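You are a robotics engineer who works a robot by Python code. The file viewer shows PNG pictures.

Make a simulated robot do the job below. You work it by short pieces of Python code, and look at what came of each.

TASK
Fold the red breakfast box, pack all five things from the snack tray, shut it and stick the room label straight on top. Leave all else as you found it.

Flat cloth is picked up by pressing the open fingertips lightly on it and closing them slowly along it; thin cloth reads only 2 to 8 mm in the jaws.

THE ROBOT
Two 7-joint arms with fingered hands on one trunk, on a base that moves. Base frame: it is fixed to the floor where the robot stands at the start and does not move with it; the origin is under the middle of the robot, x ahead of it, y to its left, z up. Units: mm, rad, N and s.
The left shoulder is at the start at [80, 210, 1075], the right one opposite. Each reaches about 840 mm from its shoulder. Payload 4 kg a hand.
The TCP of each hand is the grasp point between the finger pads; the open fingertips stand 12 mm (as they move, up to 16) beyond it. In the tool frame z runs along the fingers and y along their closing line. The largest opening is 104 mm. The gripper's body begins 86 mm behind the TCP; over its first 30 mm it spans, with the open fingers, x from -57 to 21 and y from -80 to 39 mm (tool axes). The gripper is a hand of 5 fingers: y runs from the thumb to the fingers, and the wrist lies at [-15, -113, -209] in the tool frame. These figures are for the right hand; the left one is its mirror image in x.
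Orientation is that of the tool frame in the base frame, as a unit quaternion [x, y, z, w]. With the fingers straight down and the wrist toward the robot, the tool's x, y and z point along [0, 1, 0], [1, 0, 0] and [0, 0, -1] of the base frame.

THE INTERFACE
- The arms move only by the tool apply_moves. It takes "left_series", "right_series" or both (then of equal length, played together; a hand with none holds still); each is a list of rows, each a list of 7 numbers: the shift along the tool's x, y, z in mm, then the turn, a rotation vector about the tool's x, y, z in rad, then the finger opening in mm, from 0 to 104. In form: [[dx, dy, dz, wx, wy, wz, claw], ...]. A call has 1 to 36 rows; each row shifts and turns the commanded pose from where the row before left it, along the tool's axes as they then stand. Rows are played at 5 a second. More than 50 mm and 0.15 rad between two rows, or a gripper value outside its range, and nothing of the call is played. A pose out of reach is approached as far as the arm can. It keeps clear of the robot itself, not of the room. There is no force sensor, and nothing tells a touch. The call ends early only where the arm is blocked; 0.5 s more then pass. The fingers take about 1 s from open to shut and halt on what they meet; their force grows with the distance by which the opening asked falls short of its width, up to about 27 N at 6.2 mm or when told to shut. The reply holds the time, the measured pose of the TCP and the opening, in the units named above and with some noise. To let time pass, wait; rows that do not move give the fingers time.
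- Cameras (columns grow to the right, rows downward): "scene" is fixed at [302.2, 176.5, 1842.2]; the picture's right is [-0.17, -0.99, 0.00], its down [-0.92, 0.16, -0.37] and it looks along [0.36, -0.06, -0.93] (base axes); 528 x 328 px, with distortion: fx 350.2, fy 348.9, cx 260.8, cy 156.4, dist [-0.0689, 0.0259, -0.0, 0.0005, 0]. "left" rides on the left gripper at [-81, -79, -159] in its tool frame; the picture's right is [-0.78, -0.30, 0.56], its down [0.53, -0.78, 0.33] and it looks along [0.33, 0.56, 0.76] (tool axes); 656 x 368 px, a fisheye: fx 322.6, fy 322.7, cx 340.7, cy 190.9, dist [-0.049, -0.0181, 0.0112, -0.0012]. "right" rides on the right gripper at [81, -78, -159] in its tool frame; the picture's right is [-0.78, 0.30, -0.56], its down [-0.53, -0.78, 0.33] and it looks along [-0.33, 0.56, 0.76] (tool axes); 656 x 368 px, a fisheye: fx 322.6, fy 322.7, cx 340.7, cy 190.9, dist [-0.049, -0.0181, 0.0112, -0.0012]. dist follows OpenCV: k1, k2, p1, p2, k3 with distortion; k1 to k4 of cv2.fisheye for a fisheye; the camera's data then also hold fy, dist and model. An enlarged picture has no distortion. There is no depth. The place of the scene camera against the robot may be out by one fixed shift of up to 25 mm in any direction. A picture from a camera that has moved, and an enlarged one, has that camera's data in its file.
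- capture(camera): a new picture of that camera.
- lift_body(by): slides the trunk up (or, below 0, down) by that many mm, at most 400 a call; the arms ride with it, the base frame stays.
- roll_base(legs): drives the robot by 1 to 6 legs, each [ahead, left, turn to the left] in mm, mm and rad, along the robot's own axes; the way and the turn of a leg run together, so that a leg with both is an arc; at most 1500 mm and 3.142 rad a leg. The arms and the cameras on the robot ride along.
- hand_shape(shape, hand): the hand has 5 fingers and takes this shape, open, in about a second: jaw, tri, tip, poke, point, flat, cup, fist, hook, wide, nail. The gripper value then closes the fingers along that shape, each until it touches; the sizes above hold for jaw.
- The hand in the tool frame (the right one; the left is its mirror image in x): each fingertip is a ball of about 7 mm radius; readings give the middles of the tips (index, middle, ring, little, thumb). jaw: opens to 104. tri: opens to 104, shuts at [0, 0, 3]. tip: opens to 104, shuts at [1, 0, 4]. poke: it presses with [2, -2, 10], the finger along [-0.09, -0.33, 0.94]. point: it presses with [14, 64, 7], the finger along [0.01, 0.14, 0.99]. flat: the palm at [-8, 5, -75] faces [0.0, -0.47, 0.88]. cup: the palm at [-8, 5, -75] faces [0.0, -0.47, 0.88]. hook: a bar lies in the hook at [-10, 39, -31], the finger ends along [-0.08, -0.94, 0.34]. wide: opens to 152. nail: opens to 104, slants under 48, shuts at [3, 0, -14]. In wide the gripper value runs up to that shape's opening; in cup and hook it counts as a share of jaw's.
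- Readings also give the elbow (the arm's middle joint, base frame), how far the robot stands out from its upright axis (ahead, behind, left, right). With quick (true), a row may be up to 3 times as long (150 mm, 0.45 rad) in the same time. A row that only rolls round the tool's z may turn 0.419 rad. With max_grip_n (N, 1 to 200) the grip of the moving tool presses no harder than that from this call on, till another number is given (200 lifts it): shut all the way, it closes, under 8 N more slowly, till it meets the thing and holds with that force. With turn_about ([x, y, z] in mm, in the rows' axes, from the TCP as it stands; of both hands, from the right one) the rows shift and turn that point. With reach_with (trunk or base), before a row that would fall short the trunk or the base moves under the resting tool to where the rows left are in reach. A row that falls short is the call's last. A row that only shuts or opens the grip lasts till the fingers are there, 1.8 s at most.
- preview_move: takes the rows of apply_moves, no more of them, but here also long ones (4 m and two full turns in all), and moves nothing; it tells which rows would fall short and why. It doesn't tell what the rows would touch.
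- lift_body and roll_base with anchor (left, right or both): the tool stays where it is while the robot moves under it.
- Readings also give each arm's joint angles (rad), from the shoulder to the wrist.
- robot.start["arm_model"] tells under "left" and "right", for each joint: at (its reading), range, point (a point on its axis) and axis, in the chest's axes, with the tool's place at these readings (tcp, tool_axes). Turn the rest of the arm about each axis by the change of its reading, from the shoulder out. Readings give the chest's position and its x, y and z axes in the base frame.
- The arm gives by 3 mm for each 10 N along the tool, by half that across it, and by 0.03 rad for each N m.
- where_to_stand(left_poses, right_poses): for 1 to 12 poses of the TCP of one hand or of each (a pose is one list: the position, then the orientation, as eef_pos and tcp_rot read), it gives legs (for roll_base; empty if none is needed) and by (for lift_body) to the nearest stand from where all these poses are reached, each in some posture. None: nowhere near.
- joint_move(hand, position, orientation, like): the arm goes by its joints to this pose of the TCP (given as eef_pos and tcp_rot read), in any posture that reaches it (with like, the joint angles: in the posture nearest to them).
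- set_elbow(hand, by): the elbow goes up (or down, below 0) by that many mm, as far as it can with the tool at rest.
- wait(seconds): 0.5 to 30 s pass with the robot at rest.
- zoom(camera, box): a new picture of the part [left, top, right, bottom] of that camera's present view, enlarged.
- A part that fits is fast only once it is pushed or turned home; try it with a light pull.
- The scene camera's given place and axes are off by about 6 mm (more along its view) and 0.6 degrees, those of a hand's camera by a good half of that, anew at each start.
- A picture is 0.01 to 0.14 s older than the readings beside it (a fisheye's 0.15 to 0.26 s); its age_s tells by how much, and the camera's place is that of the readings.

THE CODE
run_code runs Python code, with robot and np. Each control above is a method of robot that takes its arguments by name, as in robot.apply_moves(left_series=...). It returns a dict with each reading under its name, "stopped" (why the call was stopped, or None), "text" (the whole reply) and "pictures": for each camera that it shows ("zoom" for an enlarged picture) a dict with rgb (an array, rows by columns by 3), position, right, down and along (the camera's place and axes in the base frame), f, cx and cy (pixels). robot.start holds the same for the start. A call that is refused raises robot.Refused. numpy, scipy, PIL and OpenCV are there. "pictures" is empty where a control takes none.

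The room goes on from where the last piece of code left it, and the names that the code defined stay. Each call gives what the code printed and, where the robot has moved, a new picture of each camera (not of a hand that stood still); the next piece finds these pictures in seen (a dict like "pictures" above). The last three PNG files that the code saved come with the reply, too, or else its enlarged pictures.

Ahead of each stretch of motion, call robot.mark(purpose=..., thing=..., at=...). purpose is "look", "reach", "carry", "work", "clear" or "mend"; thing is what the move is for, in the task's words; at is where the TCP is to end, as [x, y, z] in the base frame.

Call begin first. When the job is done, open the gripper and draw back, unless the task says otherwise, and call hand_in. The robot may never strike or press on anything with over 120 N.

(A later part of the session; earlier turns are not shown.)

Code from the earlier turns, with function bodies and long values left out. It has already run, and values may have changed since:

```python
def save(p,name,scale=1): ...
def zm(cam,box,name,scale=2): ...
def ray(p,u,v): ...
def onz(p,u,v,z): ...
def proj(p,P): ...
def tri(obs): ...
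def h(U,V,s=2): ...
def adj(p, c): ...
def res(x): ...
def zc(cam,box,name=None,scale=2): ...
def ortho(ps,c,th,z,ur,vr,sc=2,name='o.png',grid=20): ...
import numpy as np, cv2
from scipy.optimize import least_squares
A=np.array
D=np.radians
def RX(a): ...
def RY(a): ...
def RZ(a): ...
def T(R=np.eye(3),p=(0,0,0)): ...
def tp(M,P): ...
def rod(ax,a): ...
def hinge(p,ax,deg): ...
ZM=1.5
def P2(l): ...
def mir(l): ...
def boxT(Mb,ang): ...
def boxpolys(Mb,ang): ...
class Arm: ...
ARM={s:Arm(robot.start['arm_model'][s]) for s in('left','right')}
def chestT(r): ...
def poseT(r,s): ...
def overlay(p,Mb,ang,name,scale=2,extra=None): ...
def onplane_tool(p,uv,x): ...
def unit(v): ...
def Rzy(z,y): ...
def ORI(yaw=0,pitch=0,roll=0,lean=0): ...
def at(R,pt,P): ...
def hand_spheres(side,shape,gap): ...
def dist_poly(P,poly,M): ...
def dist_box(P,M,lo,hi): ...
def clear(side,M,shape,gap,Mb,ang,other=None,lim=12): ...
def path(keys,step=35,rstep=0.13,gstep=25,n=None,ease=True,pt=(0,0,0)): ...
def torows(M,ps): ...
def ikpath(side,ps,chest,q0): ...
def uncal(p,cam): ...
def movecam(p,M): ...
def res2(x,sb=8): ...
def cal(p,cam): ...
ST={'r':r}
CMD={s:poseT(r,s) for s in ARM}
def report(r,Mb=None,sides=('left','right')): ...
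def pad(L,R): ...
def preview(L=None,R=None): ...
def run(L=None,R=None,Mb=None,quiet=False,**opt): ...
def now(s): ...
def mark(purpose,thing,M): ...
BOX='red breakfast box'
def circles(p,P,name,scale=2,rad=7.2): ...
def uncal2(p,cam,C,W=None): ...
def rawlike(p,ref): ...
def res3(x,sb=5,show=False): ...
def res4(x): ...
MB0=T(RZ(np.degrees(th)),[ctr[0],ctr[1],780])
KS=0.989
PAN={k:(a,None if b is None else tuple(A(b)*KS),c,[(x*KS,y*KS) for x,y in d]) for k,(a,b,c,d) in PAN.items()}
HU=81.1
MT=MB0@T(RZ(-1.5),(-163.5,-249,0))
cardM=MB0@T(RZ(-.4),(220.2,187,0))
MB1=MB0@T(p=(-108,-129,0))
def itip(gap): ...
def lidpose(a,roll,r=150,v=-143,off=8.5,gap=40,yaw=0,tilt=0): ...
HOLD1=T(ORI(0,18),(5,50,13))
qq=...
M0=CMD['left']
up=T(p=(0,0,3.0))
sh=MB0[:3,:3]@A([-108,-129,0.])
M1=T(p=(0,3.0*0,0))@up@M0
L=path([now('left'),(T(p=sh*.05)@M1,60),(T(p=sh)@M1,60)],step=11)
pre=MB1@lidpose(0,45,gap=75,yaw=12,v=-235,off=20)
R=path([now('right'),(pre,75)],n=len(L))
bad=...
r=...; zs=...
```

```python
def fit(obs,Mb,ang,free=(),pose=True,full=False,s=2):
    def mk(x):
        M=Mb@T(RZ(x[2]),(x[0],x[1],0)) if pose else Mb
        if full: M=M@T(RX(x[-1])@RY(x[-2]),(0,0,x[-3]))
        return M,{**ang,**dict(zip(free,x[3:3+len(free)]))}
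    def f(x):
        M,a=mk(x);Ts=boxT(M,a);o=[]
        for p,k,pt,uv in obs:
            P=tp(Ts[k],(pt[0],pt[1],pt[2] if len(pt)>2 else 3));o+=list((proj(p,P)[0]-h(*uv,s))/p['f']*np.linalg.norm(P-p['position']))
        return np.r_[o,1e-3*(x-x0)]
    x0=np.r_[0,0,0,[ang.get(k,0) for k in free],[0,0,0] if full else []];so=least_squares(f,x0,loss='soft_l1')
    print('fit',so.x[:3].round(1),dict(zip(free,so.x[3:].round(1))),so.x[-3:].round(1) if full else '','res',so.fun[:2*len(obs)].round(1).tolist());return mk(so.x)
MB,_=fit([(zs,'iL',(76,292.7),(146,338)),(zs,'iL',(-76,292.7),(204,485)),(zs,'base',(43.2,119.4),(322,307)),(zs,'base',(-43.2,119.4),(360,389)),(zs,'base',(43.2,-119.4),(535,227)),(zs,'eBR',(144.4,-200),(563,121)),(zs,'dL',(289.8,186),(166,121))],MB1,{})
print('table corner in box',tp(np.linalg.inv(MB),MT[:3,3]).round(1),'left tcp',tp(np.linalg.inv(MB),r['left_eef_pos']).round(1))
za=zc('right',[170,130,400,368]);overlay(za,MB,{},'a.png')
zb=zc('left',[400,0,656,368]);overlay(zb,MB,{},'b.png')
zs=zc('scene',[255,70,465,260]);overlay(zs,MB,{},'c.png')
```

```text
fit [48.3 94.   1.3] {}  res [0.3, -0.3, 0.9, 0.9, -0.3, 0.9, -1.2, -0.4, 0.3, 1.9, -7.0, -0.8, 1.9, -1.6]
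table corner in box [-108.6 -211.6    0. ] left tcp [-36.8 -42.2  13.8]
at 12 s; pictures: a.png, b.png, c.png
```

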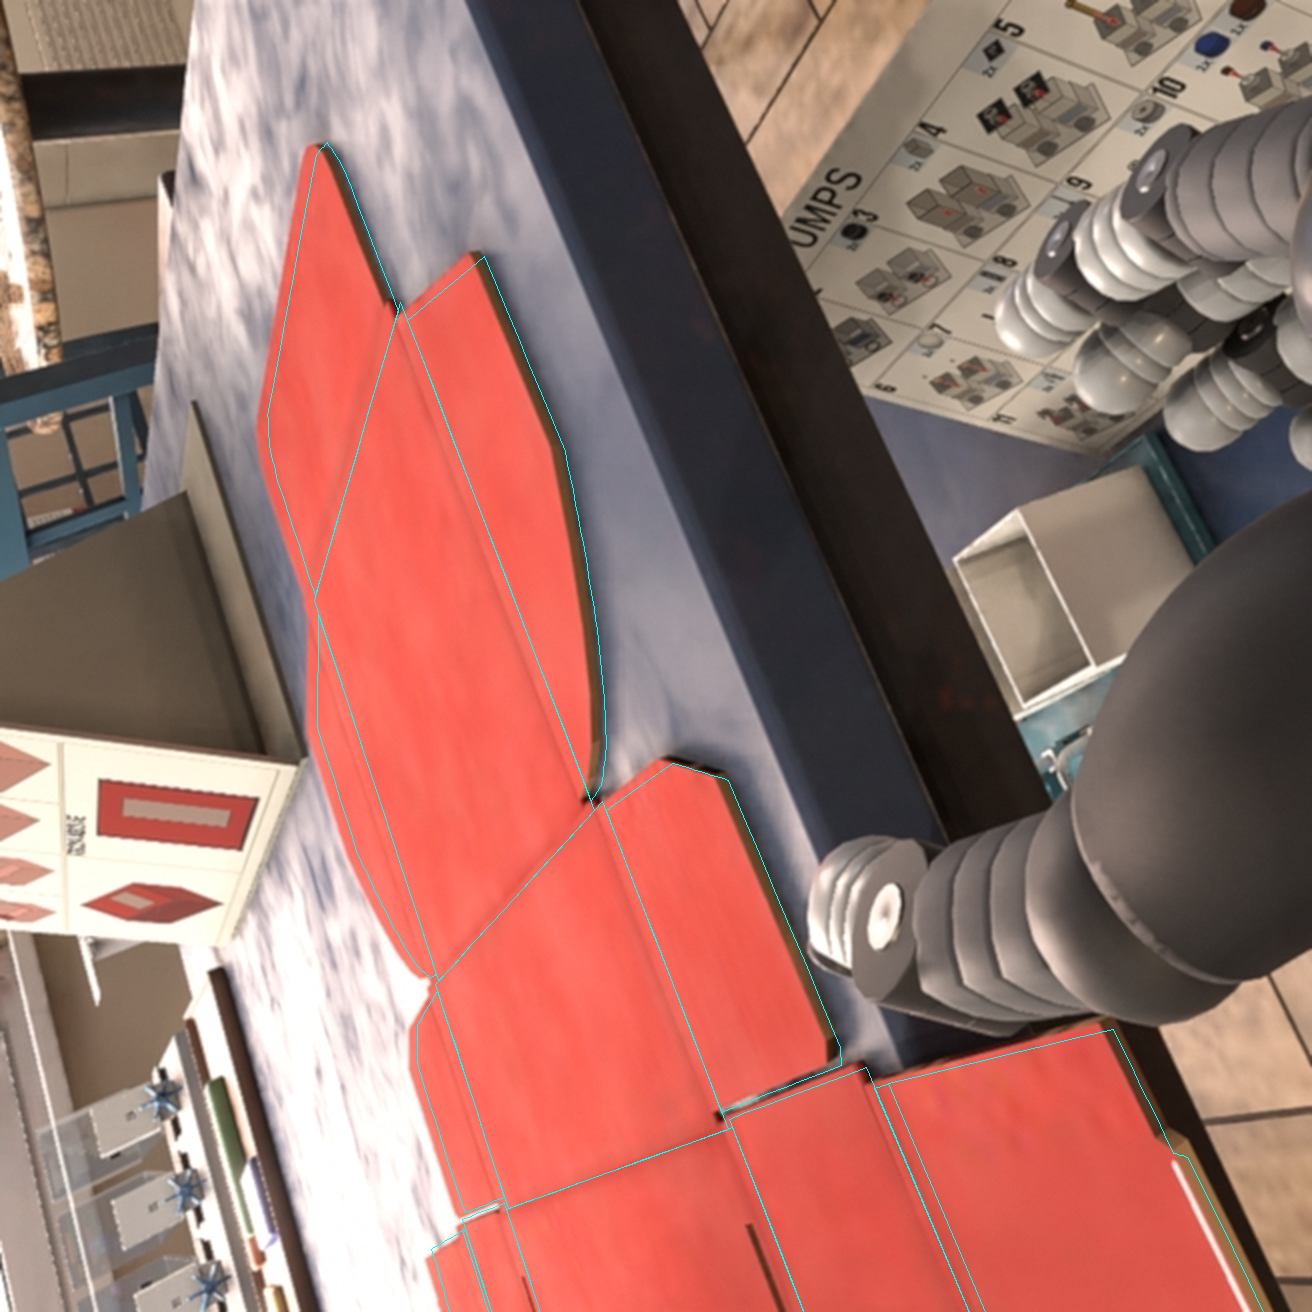

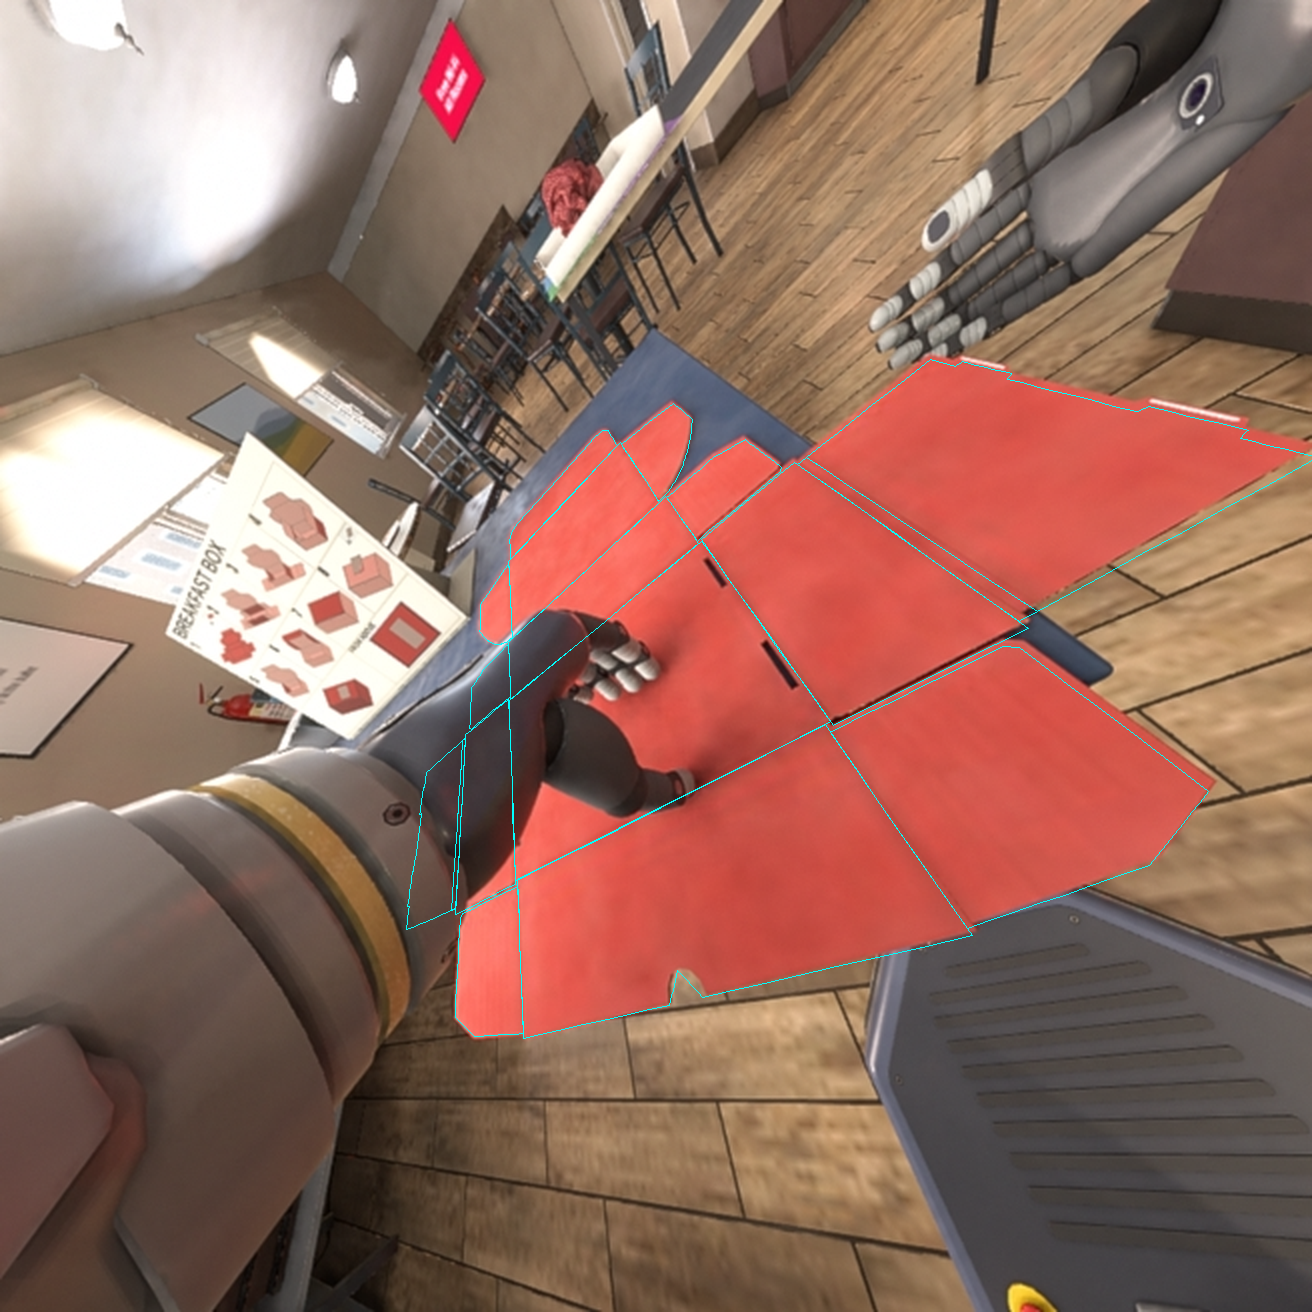

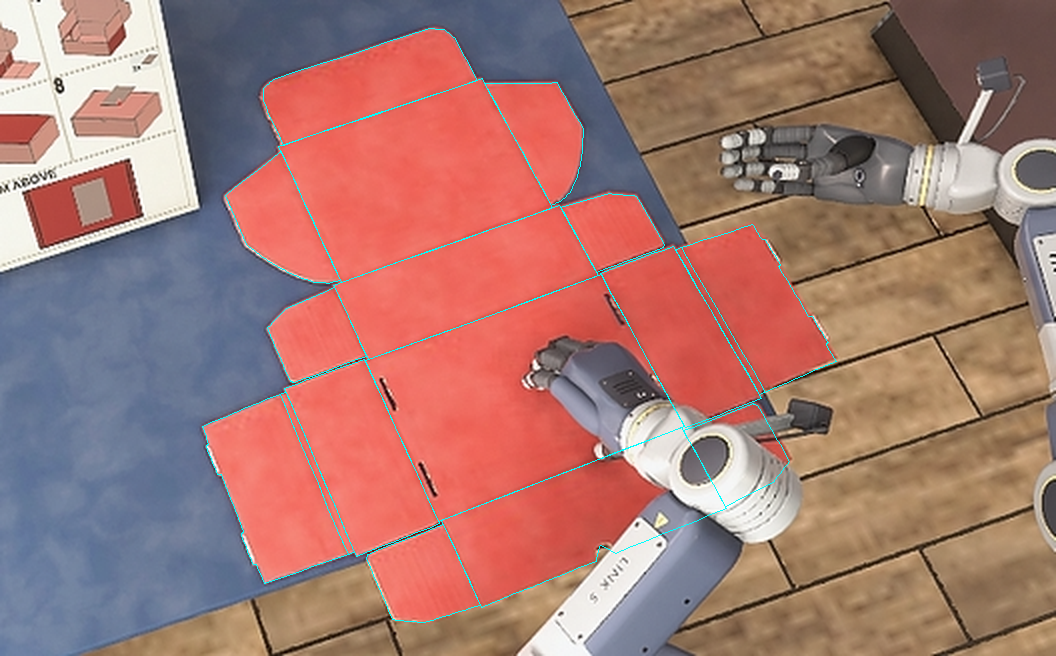

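```python
MB1=MT@T(p=(55,120,0))
Rp=RZ(-10)@Rzy((0,1,0),(0,0,-1))
grip=T(Rp,(48,-264,2))
R=path([now('right'),(MB@T(RZ(-11)@Rzy((0,1,0),(.25,0,-.97)),(75,-322,3)),55),(MB@T(Rp,(46,-298,2)),44,20),(MB@grip,36,15)])
for M,g in R: print(clear('right',M,'jaw',g,MB,{},lim=10),end=' ')
L=path([now('left'),(T(p=(0,0,18))@CMD['left'],56)],n=3)
L=[now('left')]*(len(R)-3)+L
mark('reach',BOX,MB@grip)
r=run(L=L,R=R+[(MB@grip,0)],Mb=MB)
```

```text
[] [] [] [] [] [] [] [] [] [] left tcp [-36.8 -41.3  31.1] err [ 0.6 -0.4  2.1] [ 0.004 -0.003  0.005] gap 55.7 q [ 0.59  0.82 -1.26  1.97  0.32 -1.69  0.9 ]
    tips tool [[-6.2, 35.3, 4.2], [11.0, 34.9, 4.2], [27.2, 35.5, 0.3], [41.8, 37.9, -12.4], [-0.7, -36.3, 3.8]] 
    tips [[-1.5, -48.0, 27.6], [-1.6, -30.8, 27.6], [-0.8, -14.7, 31.6], [1.5, -0.2, 44.4], [-73.0, -41.4, 26.6]]
right tcp [  45.6 -265.1    1.4] err [-2.4 -1.1 -0.6] [-0.    -0.001  0.   ] gap 0.0 q [ 0.39  0.62 -0.2   1.15  1.06 -1.72  1.69]
    tips tool [[5.5, 3.1, 4.3], [-10.8, 3.8, 2.3], [-28.1, 3.8, 2.3], [-44.5, 3.2, -12.1], [0.1, -8.5, 2.3]] 
    tips [[51.8, -261.9, -1.7], [35.4, -261.0, -2.4], [18.3, -258.0, -2.4], [-0.3, -269.3, -1.9], [46.1, -262.9, 9.9]]
t 15.9 stopped None chest [78.4, -412.0, 1074.8]
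at 16 s; pictures: scene, right, left
```

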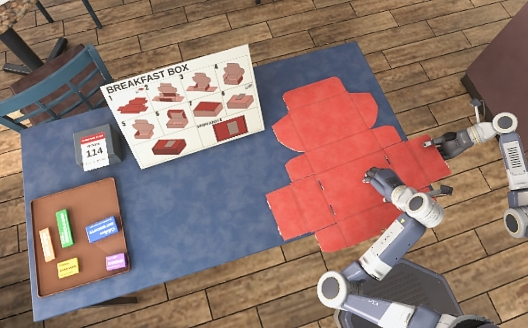

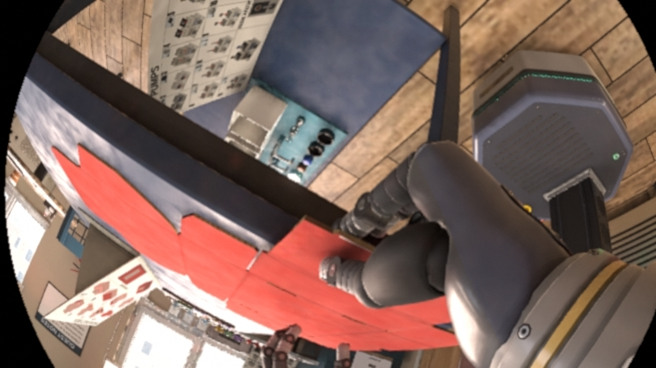

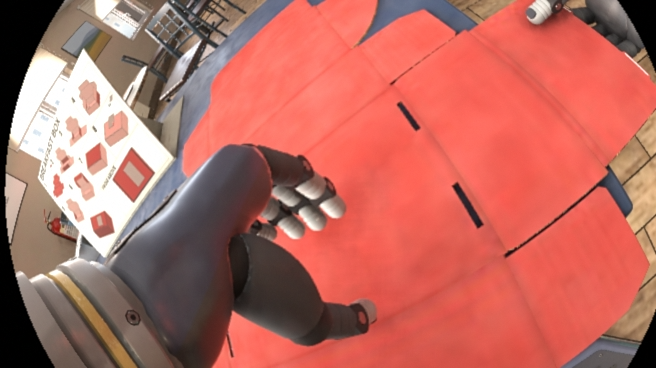

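```python
R=path([now('right'),(MB1@grip,0)],step=12)
HOLD1=T(ORI(0,18),(5,50,14.5))
L=path([now('left'),(MB1@T(p=(0,0,13))@HOLD1,5)],n=len(R))
mark('work',BOX,R[-1][0])
r=run(L=L,R=R,Mb=MB1)
zs=zc('scene',[280,90,490,280]);overlay(zs,MB1,{},'a.png')
```

```text
left tcp [ 6.6 46.5 30.1] err [ 1.6 -3.5  2.6] [-0.    -0.003  0.004] gap 7.1 q [ 0.8   0.68 -1.58  2.12 -0.08 -1.46  0.97]
    tips tool [[-6.1, 6.0, 3.1], [12.0, 7.9, 3.0], [26.8, 10.2, 0.5], [43.2, 11.6, -11.8], [0.0, -4.9, 0.7]] 
    tips [[13.3, 40.4, 29.0], [15.0, 58.5, 29.7], [16.4, 73.3, 32.8], [13.8, 89.7, 44.9], [2.2, 46.5, 27.9]]
right tcp [  47.9 -265.8    2.5] err [-0.1 -1.8  0.5] [ 0.002 -0.006 -0.   ] gap 0.0 q [ 0.65  0.54 -0.17  1.27  1.05 -1.93  1.59]
    tips tool [[7.1, 4.2, 5.4], [-12.2, 4.2, 2.5], [-27.2, 2.3, 0.1], [-43.3, 2.1, -11.6], [0.6, -7.4, 3.1]] 
    tips [[55.9, -261.7, -1.6], [36.4, -261.2, -1.8], [21.2, -261.0, 0.0], [3.3, -269.7, 0.1], [49.0, -262.9, 9.9]]
t 18.6 stopped None chest [78.0, -412.2, 1074.9]
at 19 s; pictures: scene, right, left, a.png
```

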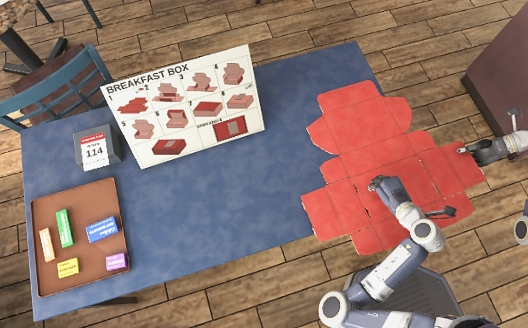

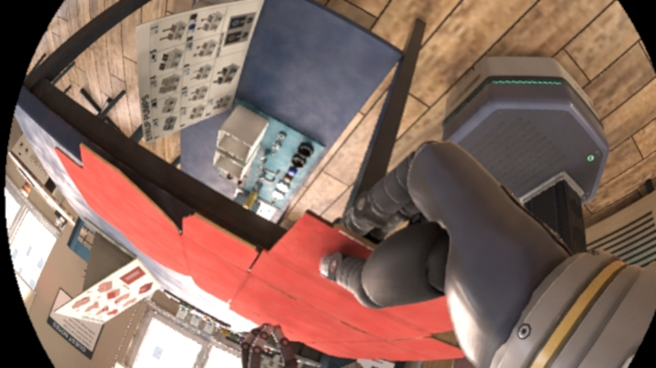

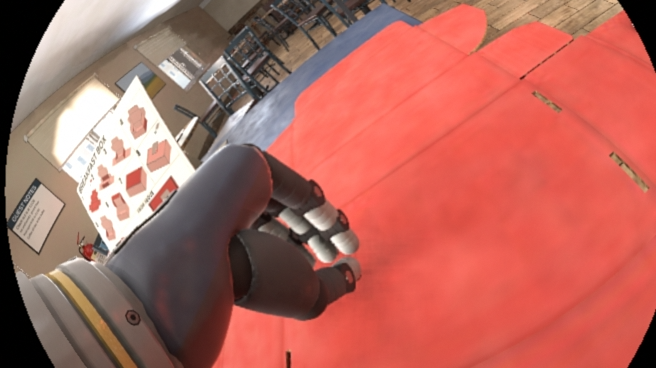

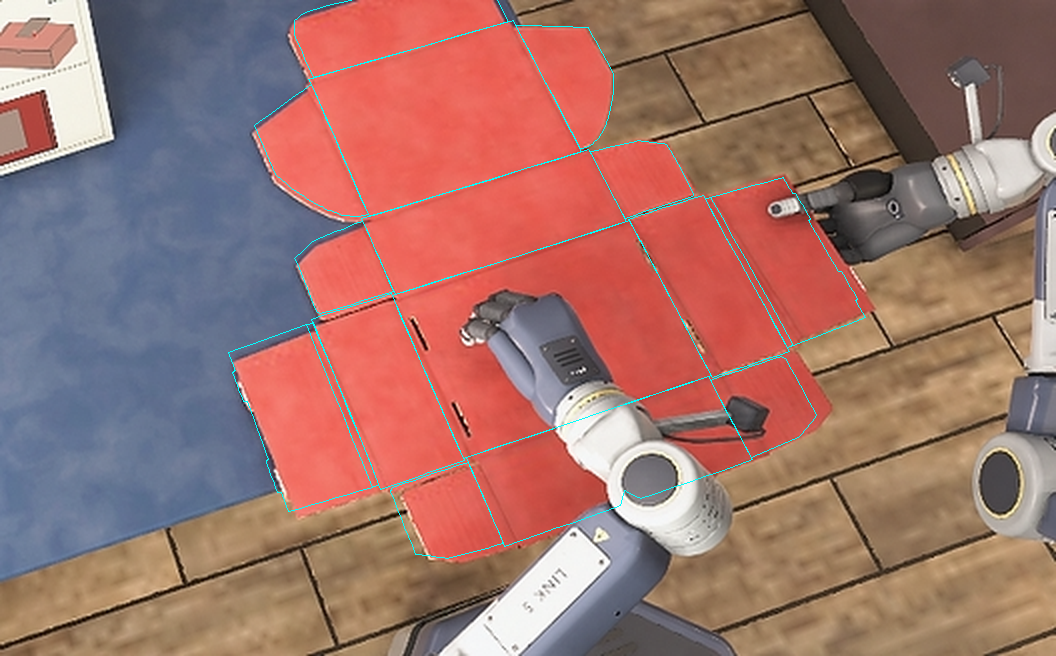

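```python
MB,_=fit([(zs,'iL',(76,292.7),(231,362)),(zs,'iL',(-76,292.7),(300,517)),(zs,'base',(43.2,119.4),(420,334)),(zs,'base',(-43.2,119.4),(461,419)),(zs,'base',(-43.2,-119.4),(695,336)),(zs,'dR',(289.8,-186),(586,25)),(zs,'dL',(289.8,186),(250,135)),(zs,'iR',(-76,-292.7),(874,311))],MB1,{})
print('table corner in box',tp(np.linalg.inv(MB),MT[:3,3]).round(1),'edge at u=231',tp(np.linalg.inv(MB)@MT,(286,0,0)).round(1))
def sync(s,rot=False):
    M=poseT(ST['r'],s);CMD[s]=M if rot else T(CMD[s][:3,:3],M[:3,3])
sync('left')
HOLD=MB@T(ORI(0,14),(5,50,9.0))
L=path([now('left'),(HOLD,5)],step=8)
R=[now('right')]*len(L)+[(CMD['right'],30)]
R+=path([(CMD['right'],30),(MB@T(Rp,(60,-312,2)),45,25),(MB@T(RZ(-11)@Rzy((0,1,0),(.3,0,-.95)),(135,-300,5)),60),(MB@lidpose(0,45,gap=70,yaw=12,v=-215,off=20),70),(MB@lidpose(0,45,gap=66,yaw=12,v=-147,off=19),66,22)])
for M,g in R: print(clear('right',M,'jaw',g,MB,{},lim=8),end=' ')
preview(L=L,R=R)
```

```text
fit [-2.2 -4.9  1.4] {}  res [4.3, -0.9, -0.2, 2.1, 0.6, -0.2, 0.1, 1.1, -3.8, 0.8, -0.2, 0.7, 5.2, -4.2, -4.9, -1.0]
table corner in box [ -55.7 -113.8    0. ] edge at u=231 [ 230.2 -120.9    0. ]
[('iR', 'itip', -2.2)] [('iR', 'itip', -2.2)] [('iR', 'itip', -2.2)] [('iR', 'itip', -2.2)] [] [] [] [] [] [] [] [] [] [] [] [] [('dR', 'i1', 6.9)] [('dR', 'i1', 6.0)] 18 rows: every row is in reach
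left fingertips at the last pose, as now bent (base frame): [[530.0, -255.0, 786.0], [529.0, -238.0, 787.0], [528.0, -222.0, 790.0], [524.0, -206.0, 802.0], [518.0, -251.0, 786.0]]
right fingertips at the last pose, as now bent (base frame): [[752.0, -410.0, 788.0], [739.0, -411.0, 775.0], [726.0, -414.0, 765.0], [715.0, -425.0, 755.0], [739.0, -411.0, 793.0]]
at 19 s; pictures: scene
```

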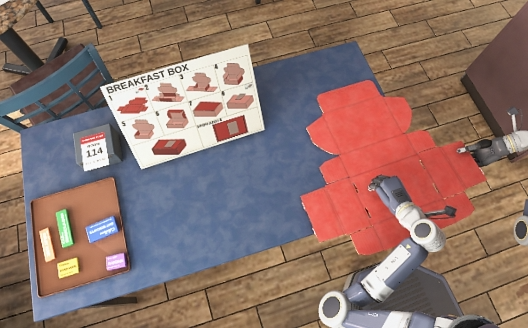

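```python
R=[now('right')]*len(L)+[(CMD['right'],30)]
R+=path([(CMD['right'],30),(MB@T(Rp,(60,-312,2)),45,25),(MB@T(RZ(-11)@Rzy((0,1,0),(.3,0,-.95)),(135,-295,5)),60),(MB@lidpose(0,45,gap=70,yaw=12,v=-208,off=20),70)])
mark('reach',BOX,R[-1][0])
r=run(L=L,R=R,Mb=MB)
zs=zc('scene',[290,70,500,265]);overlay(zs,MB,{},'a.png')
za=zc('right',[170,100,430,368]);overlay(za,MB,{},'b.png')
```

```text
left tcp [ 6.5 53.  16.7] err [1.5 3.  7.7] [-0.009 -0.011  0.001] gap 7.0 q [ 0.78  0.66 -1.55  2.09 -0.05 -1.49  0.97]
    tips tool [[-5.6, 9.5, 3.7], [11.0, 9.5, 3.7], [26.8, 10.2, 0.5], [43.2, 11.6, -11.8], [-1.8, -8.9, 2.1]] 
    tips [[16.7, 47.4, 15.6], [16.6, 64.0, 15.4], [16.5, 79.9, 18.6], [14.7, 96.4, 30.7], [-1.6, 51.2, 12.4]]
right tcp [ 194.9 -207.2    7.4] err [-2.6 -2.3  0.9] [ 0.005 -0.001  0.003] gap 69.3 q [ 0.38  0.65 -0.12  0.96  1.16 -1.21  0.9 ]
    tips tool [[6.3, 41.3, 4.0], [-11.5, 42.4, 4.4], [-27.0, 42.2, 0.5], [-41.1, 42.1, -12.0], [0.7, -43.4, 3.3]] 
    tips [[228.7, -210.1, -17.3], [217.3, -207.2, -30.7], [205.6, -208.7, -41.5], [193.2, -218.9, -51.5], [166.0, -198.0, 38.6]]
t 23.9 stopped None chest [78.6, -411.0, 1075.2]
at 24 s; pictures: scene, right, left, a.png, b.png
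```

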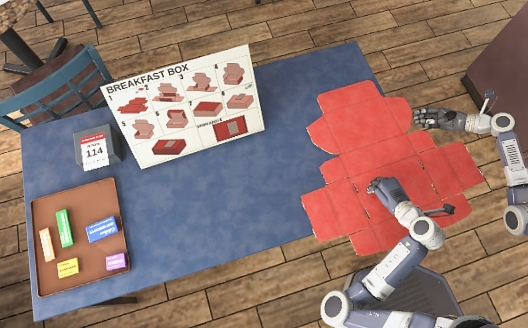

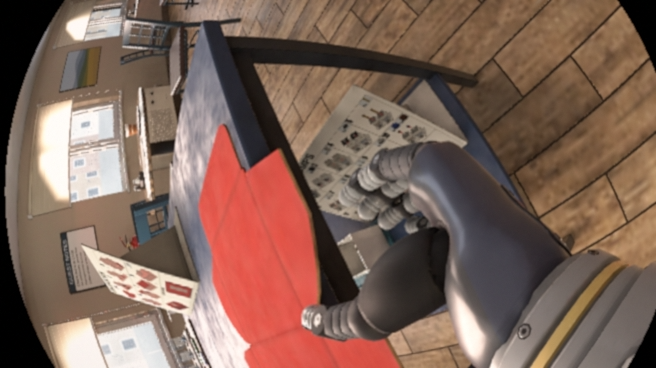

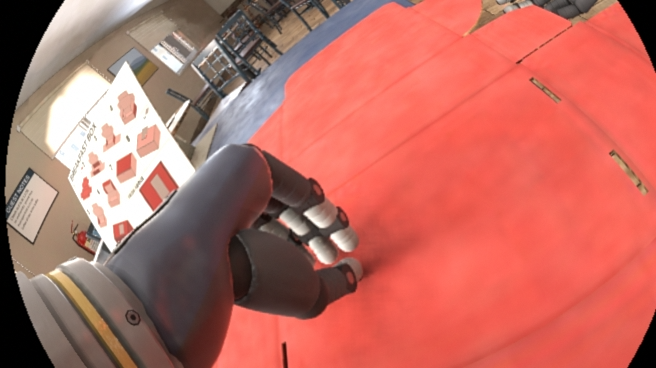

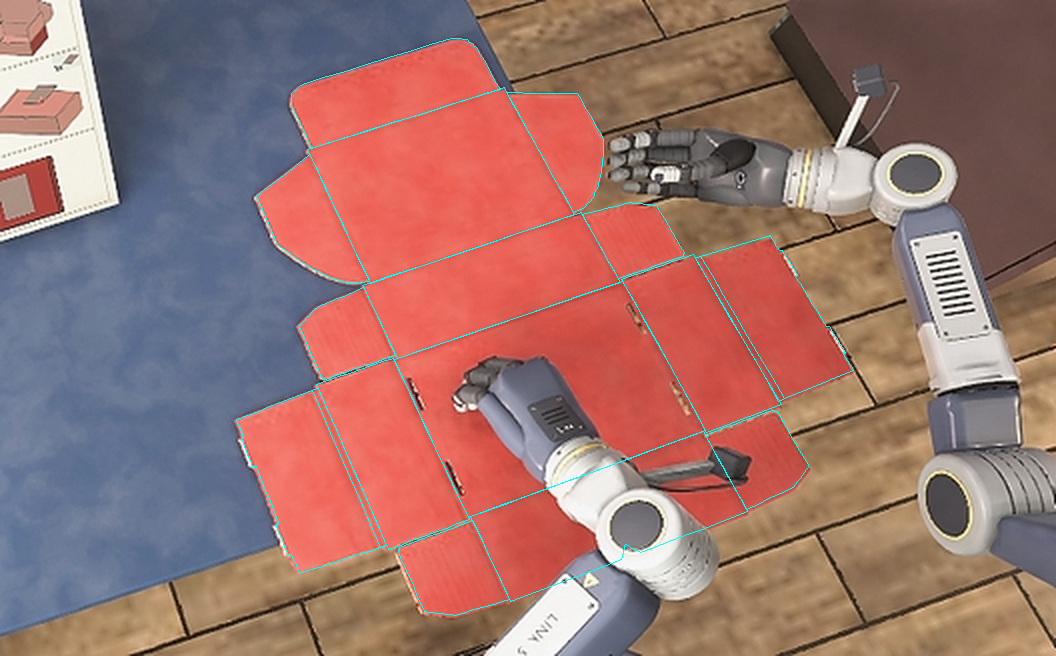

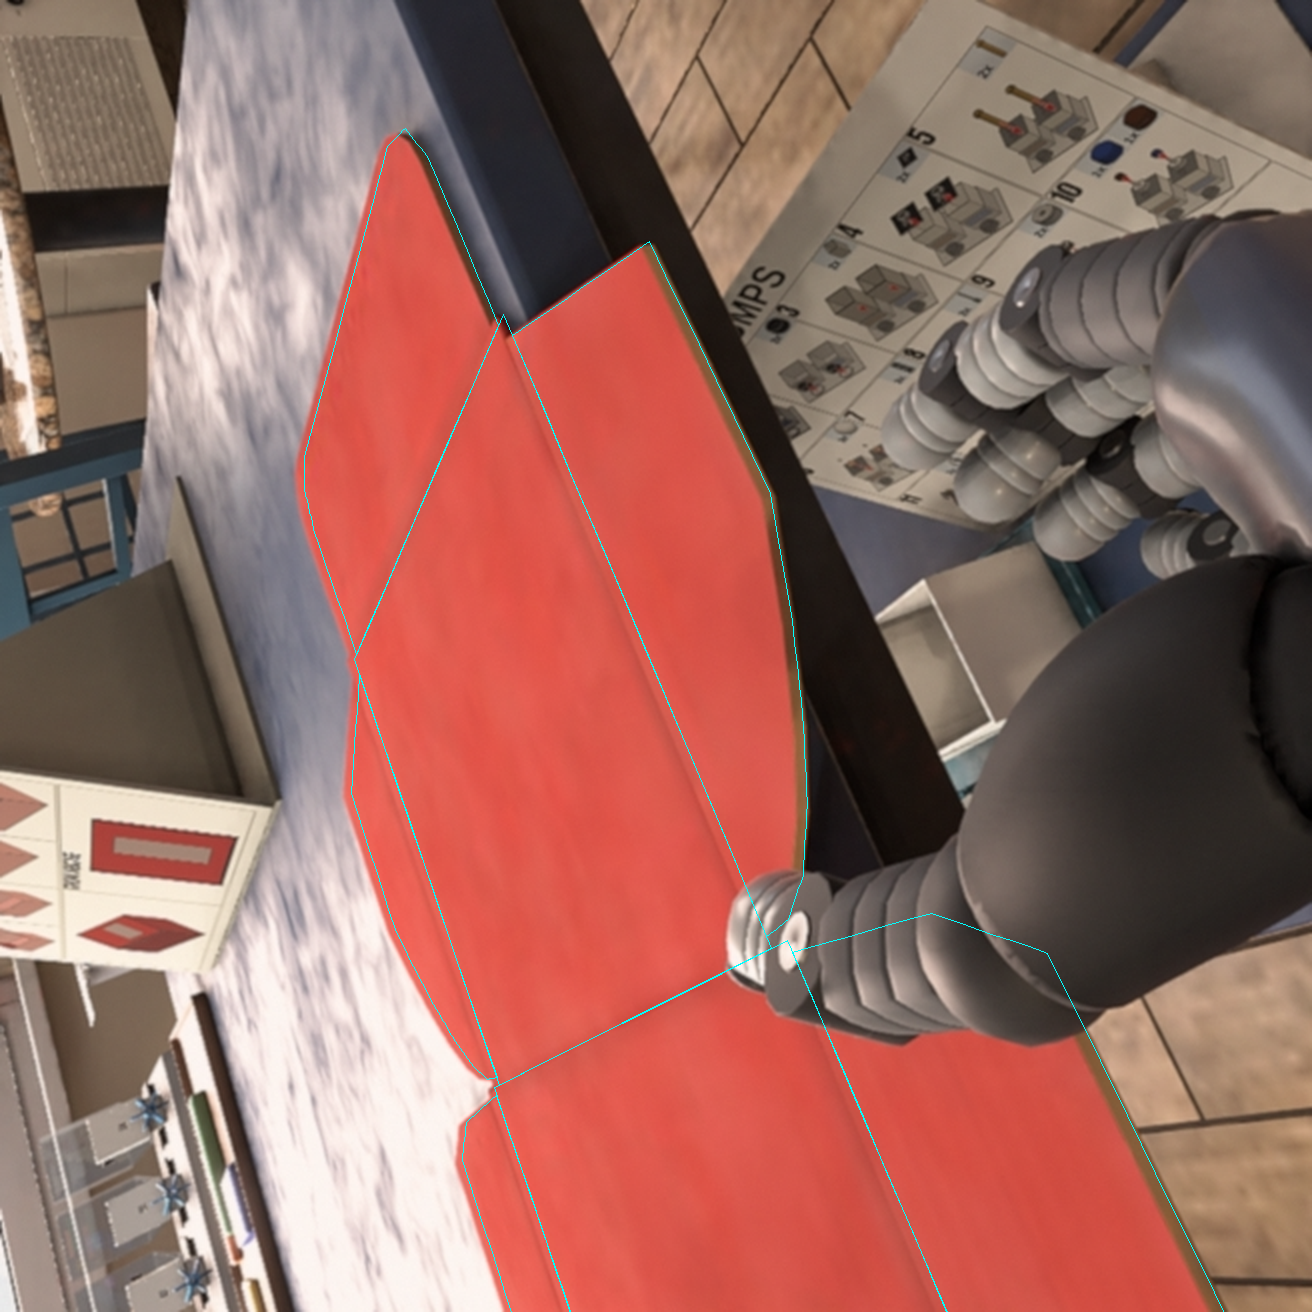

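```python
keys=[now('right'),(MB@lidpose(0,45,gap=66,yaw=12,v=-146,off=19),66,22)]
for a,roll,gap,yaw,v in [(3,46,56,12,-139),(12,48,48,10,-135),(25,54,42,6,-130),(45,62,40,0,-128),(70,80,40,0,-128),(90,96,40,0,-128),(102,106,40,0,-128),(112,116,40,0,-128)]:
    keys.append((MB@lidpose(a,roll,gap=gap,yaw=yaw,v=v,off=9),gap,14))
R=path(keys,pt=(6,28,4))
print(clear('left',poseT(r,'left'),'jaw',5,MB,{'B':112},lim=25))
print([clear('right',M,'jaw',g,None,{},other=('left',CMD['left'],'jaw',5),lim=10) for M,g in R[::3]])
mark('work',BOX,R[-1][0])
r=run(R=R,Mb=MB)
zs=zc('scene',[290,70,500,265]);overlay(zs,MB,{'B':112},'a.png')
```

```text
[('base', 'ttip', 0.9), ('B', 'm0', 12.0), ('lid', 'm0', 9.5), ('dL', 'palm', 23.8), ('table', 'ttip', 3.9)]
[[], [], [], [], [], [], [], [], []]
right tcp [   8.2 -134.2  127.6] err [-3.8 -2.2  0.7] [ 0.003  0.004 -0.006] gap 38.8 q [ 0.3   0.11  0.01  1.62  1.8  -1.25 -0.28]
    tips tool [[6.1, 27.1, 4.2], [-11.3, 27.8, 3.4], [-27.6, 27.1, 0.7], [-42.4, 29.3, -12.1], [0.0, -27.5, 2.5]] 
    tips [[30.0, -130.1, 144.9], [38.2, -130.9, 129.5], [44.6, -133.6, 114.5], [53.0, -146.4, 102.1], [-16.6, -131.5, 115.6]]
t 29.4 stopped None chest [78.1, -412.0, 1075.9]
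at 29 s; pictures: scene, right, a.png
```

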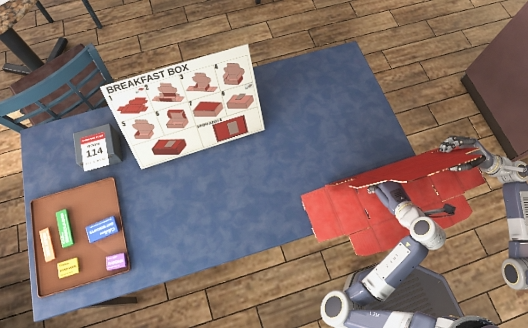

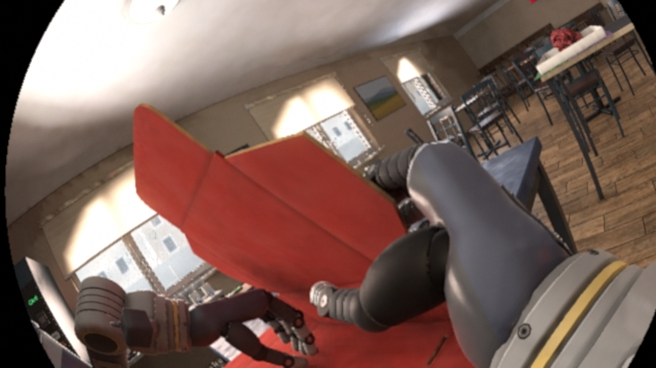

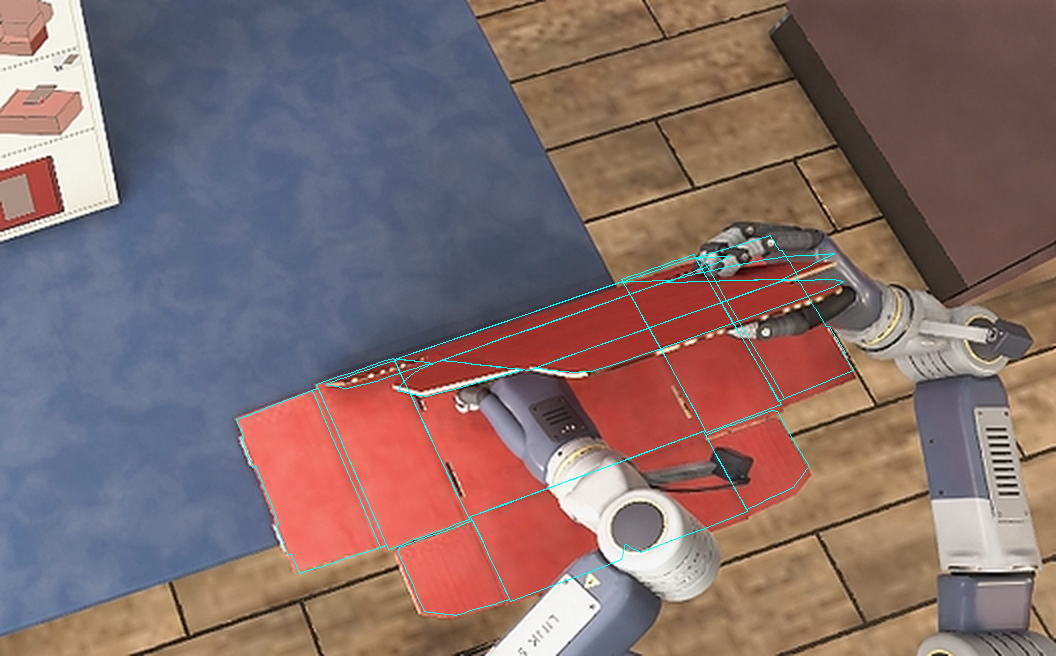

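```python
za=zc('right',[110,80,470,368]);overlay(za,MB,{'B':112},'b.png')
sync('right')
M=CMD['right']@T(p=(0,24,-6))
mark('clear',BOX,M)
r=run(R=path([now('right'),(M,90)],gstep=14),Mb=MB)
zs=zc('scene',[290,110,500,240]);overlay(zs,MB,{'B':100},'a.png')
zb=zc('right',[110,80,470,368]);overlay(zb,MB,{'B':100},'c.png')
```

```text
right tcp [  32.6 -138.7  136.5] err [ 2.8  1.4 -1.6] [ 0.002  0.001 -0.002] gap 94.8 q [ 0.3   0.2   0.01  1.57  1.79 -1.24 -0.25]
    tips tool [[5.8, 60.7, 2.2], [-11.3, 51.9, 3.5], [-27.0, 53.6, 0.7], [-41.6, 49.8, -16.2], [0.3, -53.0, 3.1]] 
    tips [[84.6, -136.7, 168.3], [84.2, -135.4, 149.0], [92.6, -138.1, 135.6], [95.5, -155.0, 120.8], [-15.2, -135.5, 113.6]]
t 30.8 stopped None chest [78.3, -412.0, 1075.9]
at 31 s; pictures: scene, right, b.png, a.png, c.png
```

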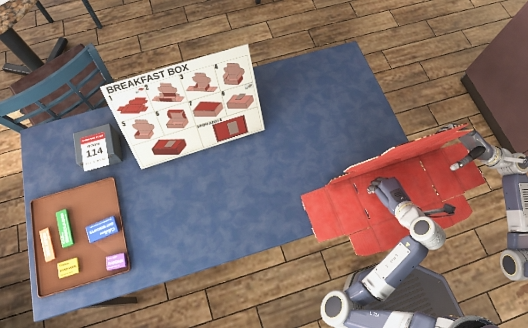

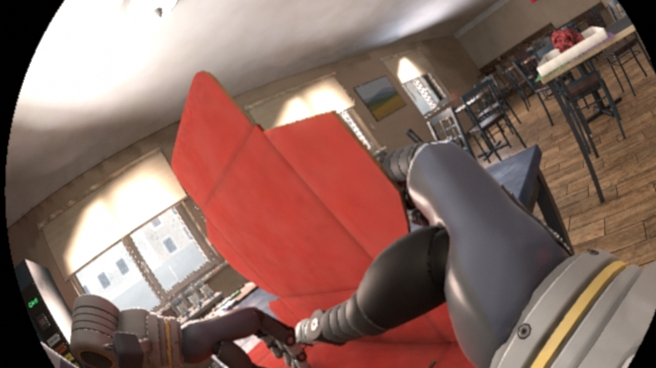

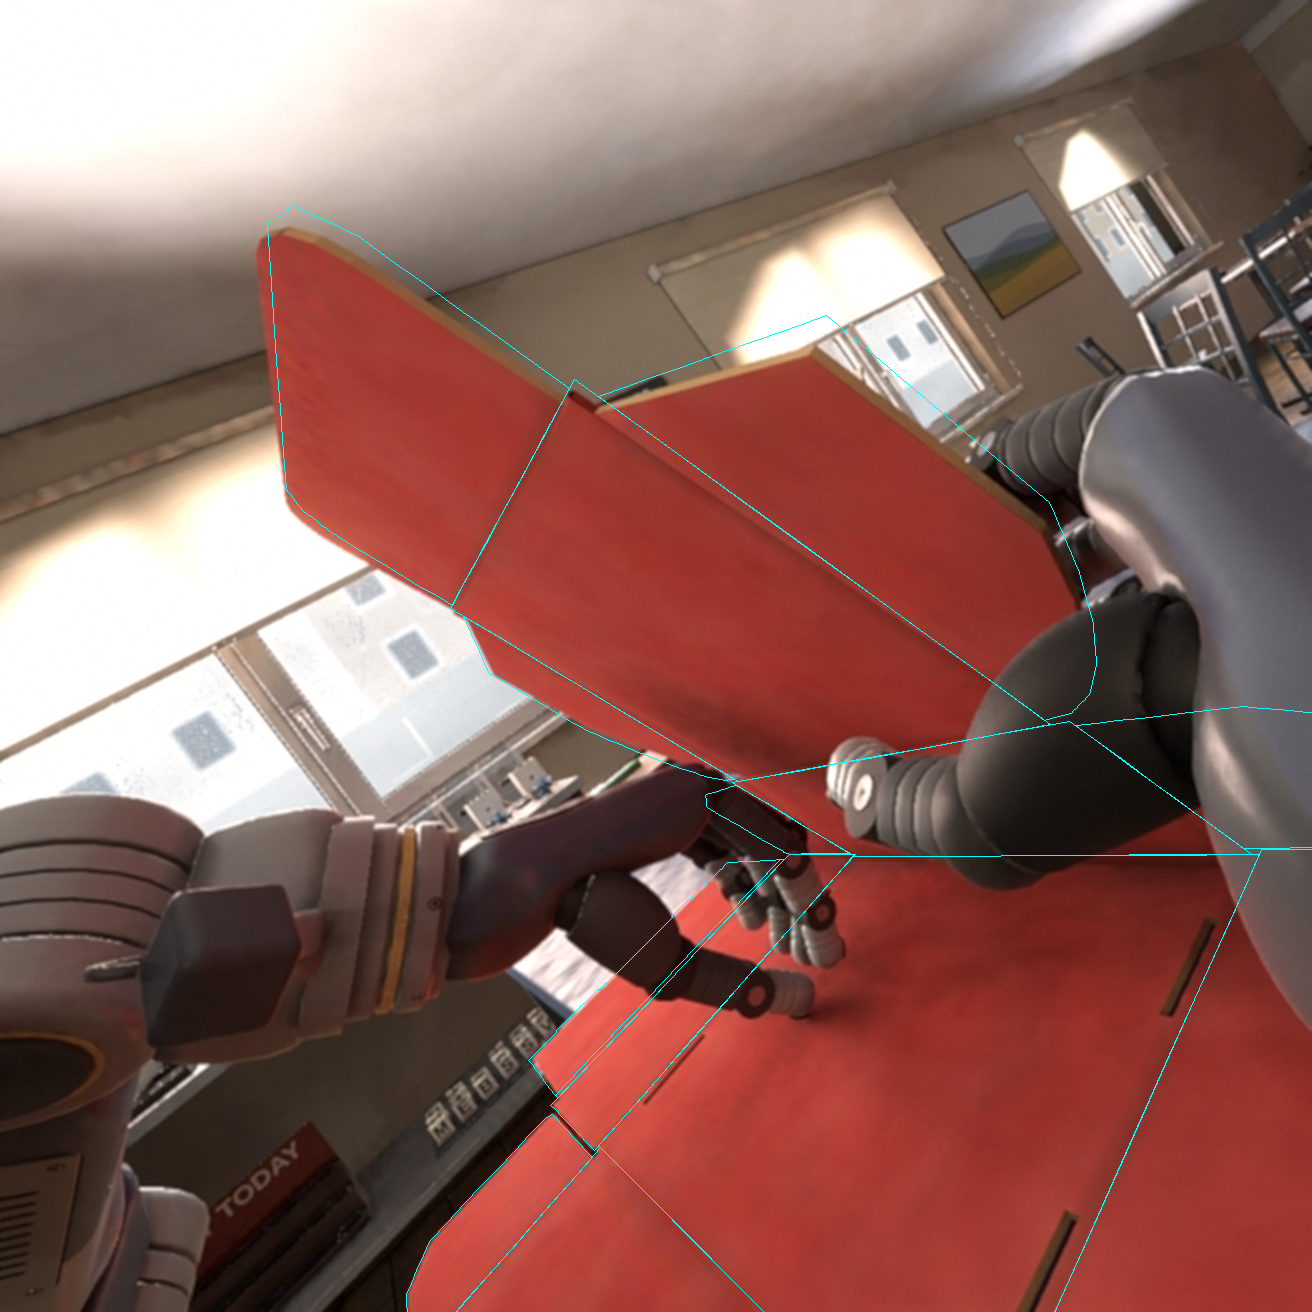

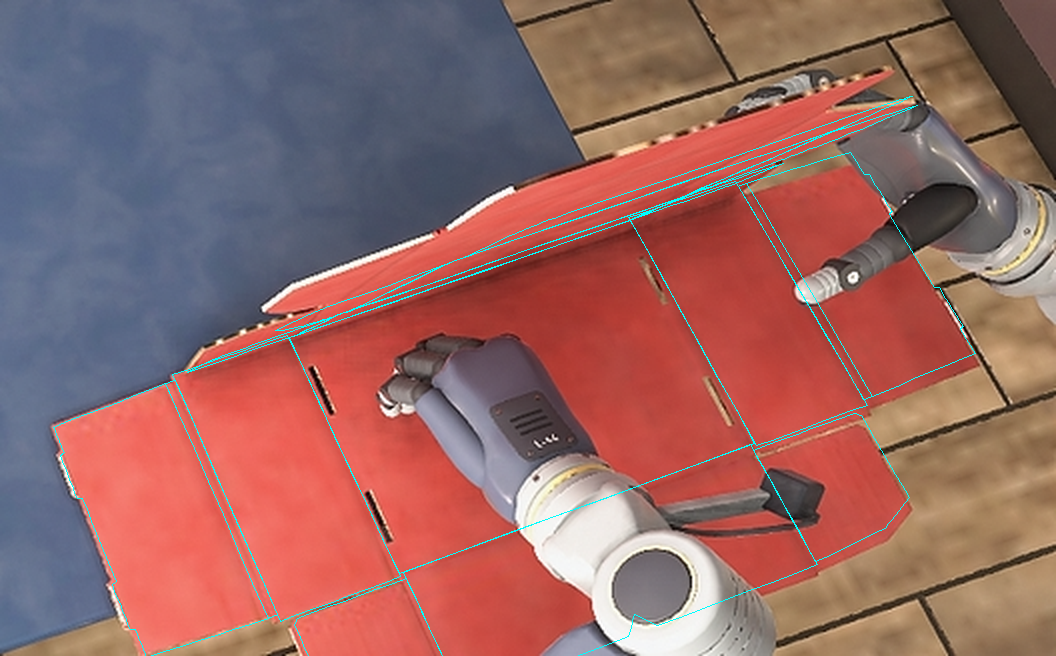

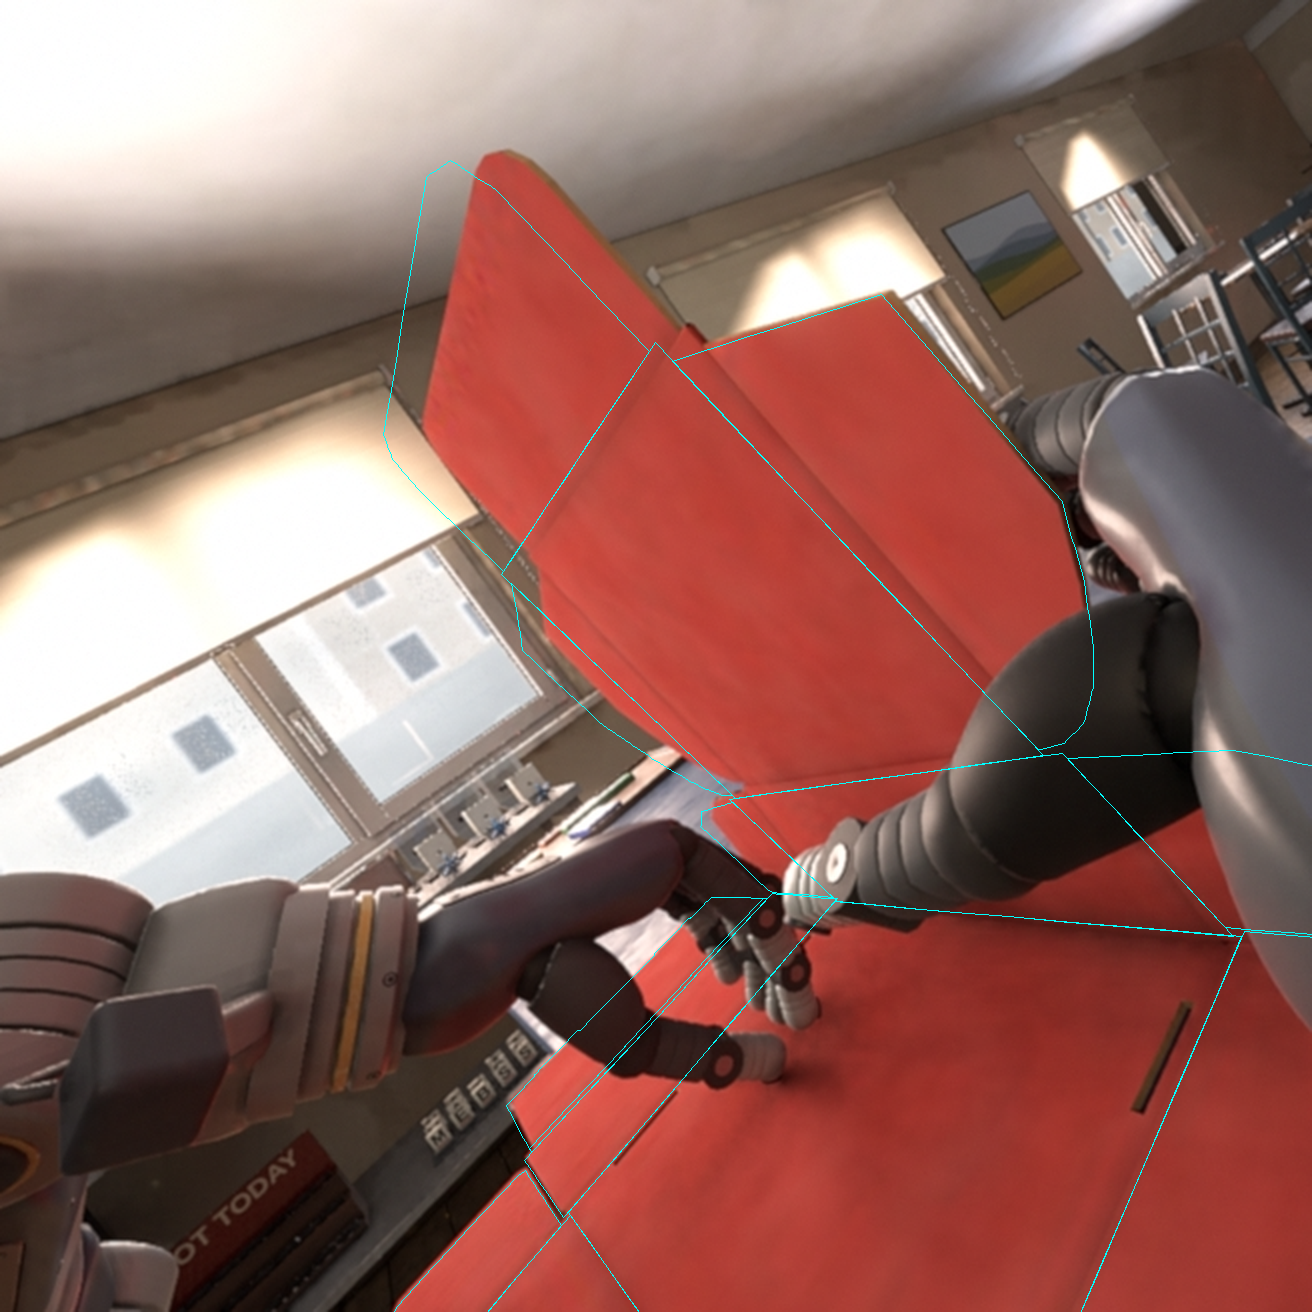

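```python
obs=[(zb,'lid',(322,-114.7),(686,327)),(zb,'dR',(289.8,-186),(886,294)),(zb,'tuck',(397,-89),(492,153)),(zb,'tuck',(397,89),(423,424)),(zb,'base',(43.2,-119.4),(1162,1056)),
(zs,'lid',(322,114.7),(440,233)),(zs,'dL',(289.8,186),(267,309)),(zs,'base',(43.2,119.4),(321,390)),(zs,'base',(-43.2,119.4),(378,516)),(zs,'base',(43.2,-119.4),(653,280)),(zs,'base',(-43.2,-119.4),(718,401)),(zs,'iR',(-76,-292.7),(977,366)),(zs,'iL',(76,292.7),(54,428)),(zs,'eBL',(144.4,200),(203,350))]
MB,ANG=fit(obs,MB,{'B':94},free=('B','lid','dR'))
print(clear('right',poseT(r,'right'),'jaw',95,MB,ANG,lim=20))
overlay(zb,MB,ANG,'c.png');overlay(zs,MB,ANG,'a.png')
zc('right',[340,110,460,250],'b.png');
```

```text
fit [-3.5  2.7 -0.7] {'B': np.float64(91.2), 'lid': np.float64(6.2), 'dR': np.float64(5.7)}  res [0.2, -1.0, -0.4, -0.6, -4.8, 3.1, -0.0, -4.3, -1.3, 0.3, -0.3, -0.1, 14.9, -11.6, 0.3, 0.6, 0.5, 0.9, -0.8, 0.2, -1.0, -0.7, 0.7, -1.2, -1.7, -0.5, 0.3, 0.1]
[('lid', 'itip', 18.6), ('dR', 'i0', -4.6)]
at 31 s; pictures: c.png, a.png, b.png
```

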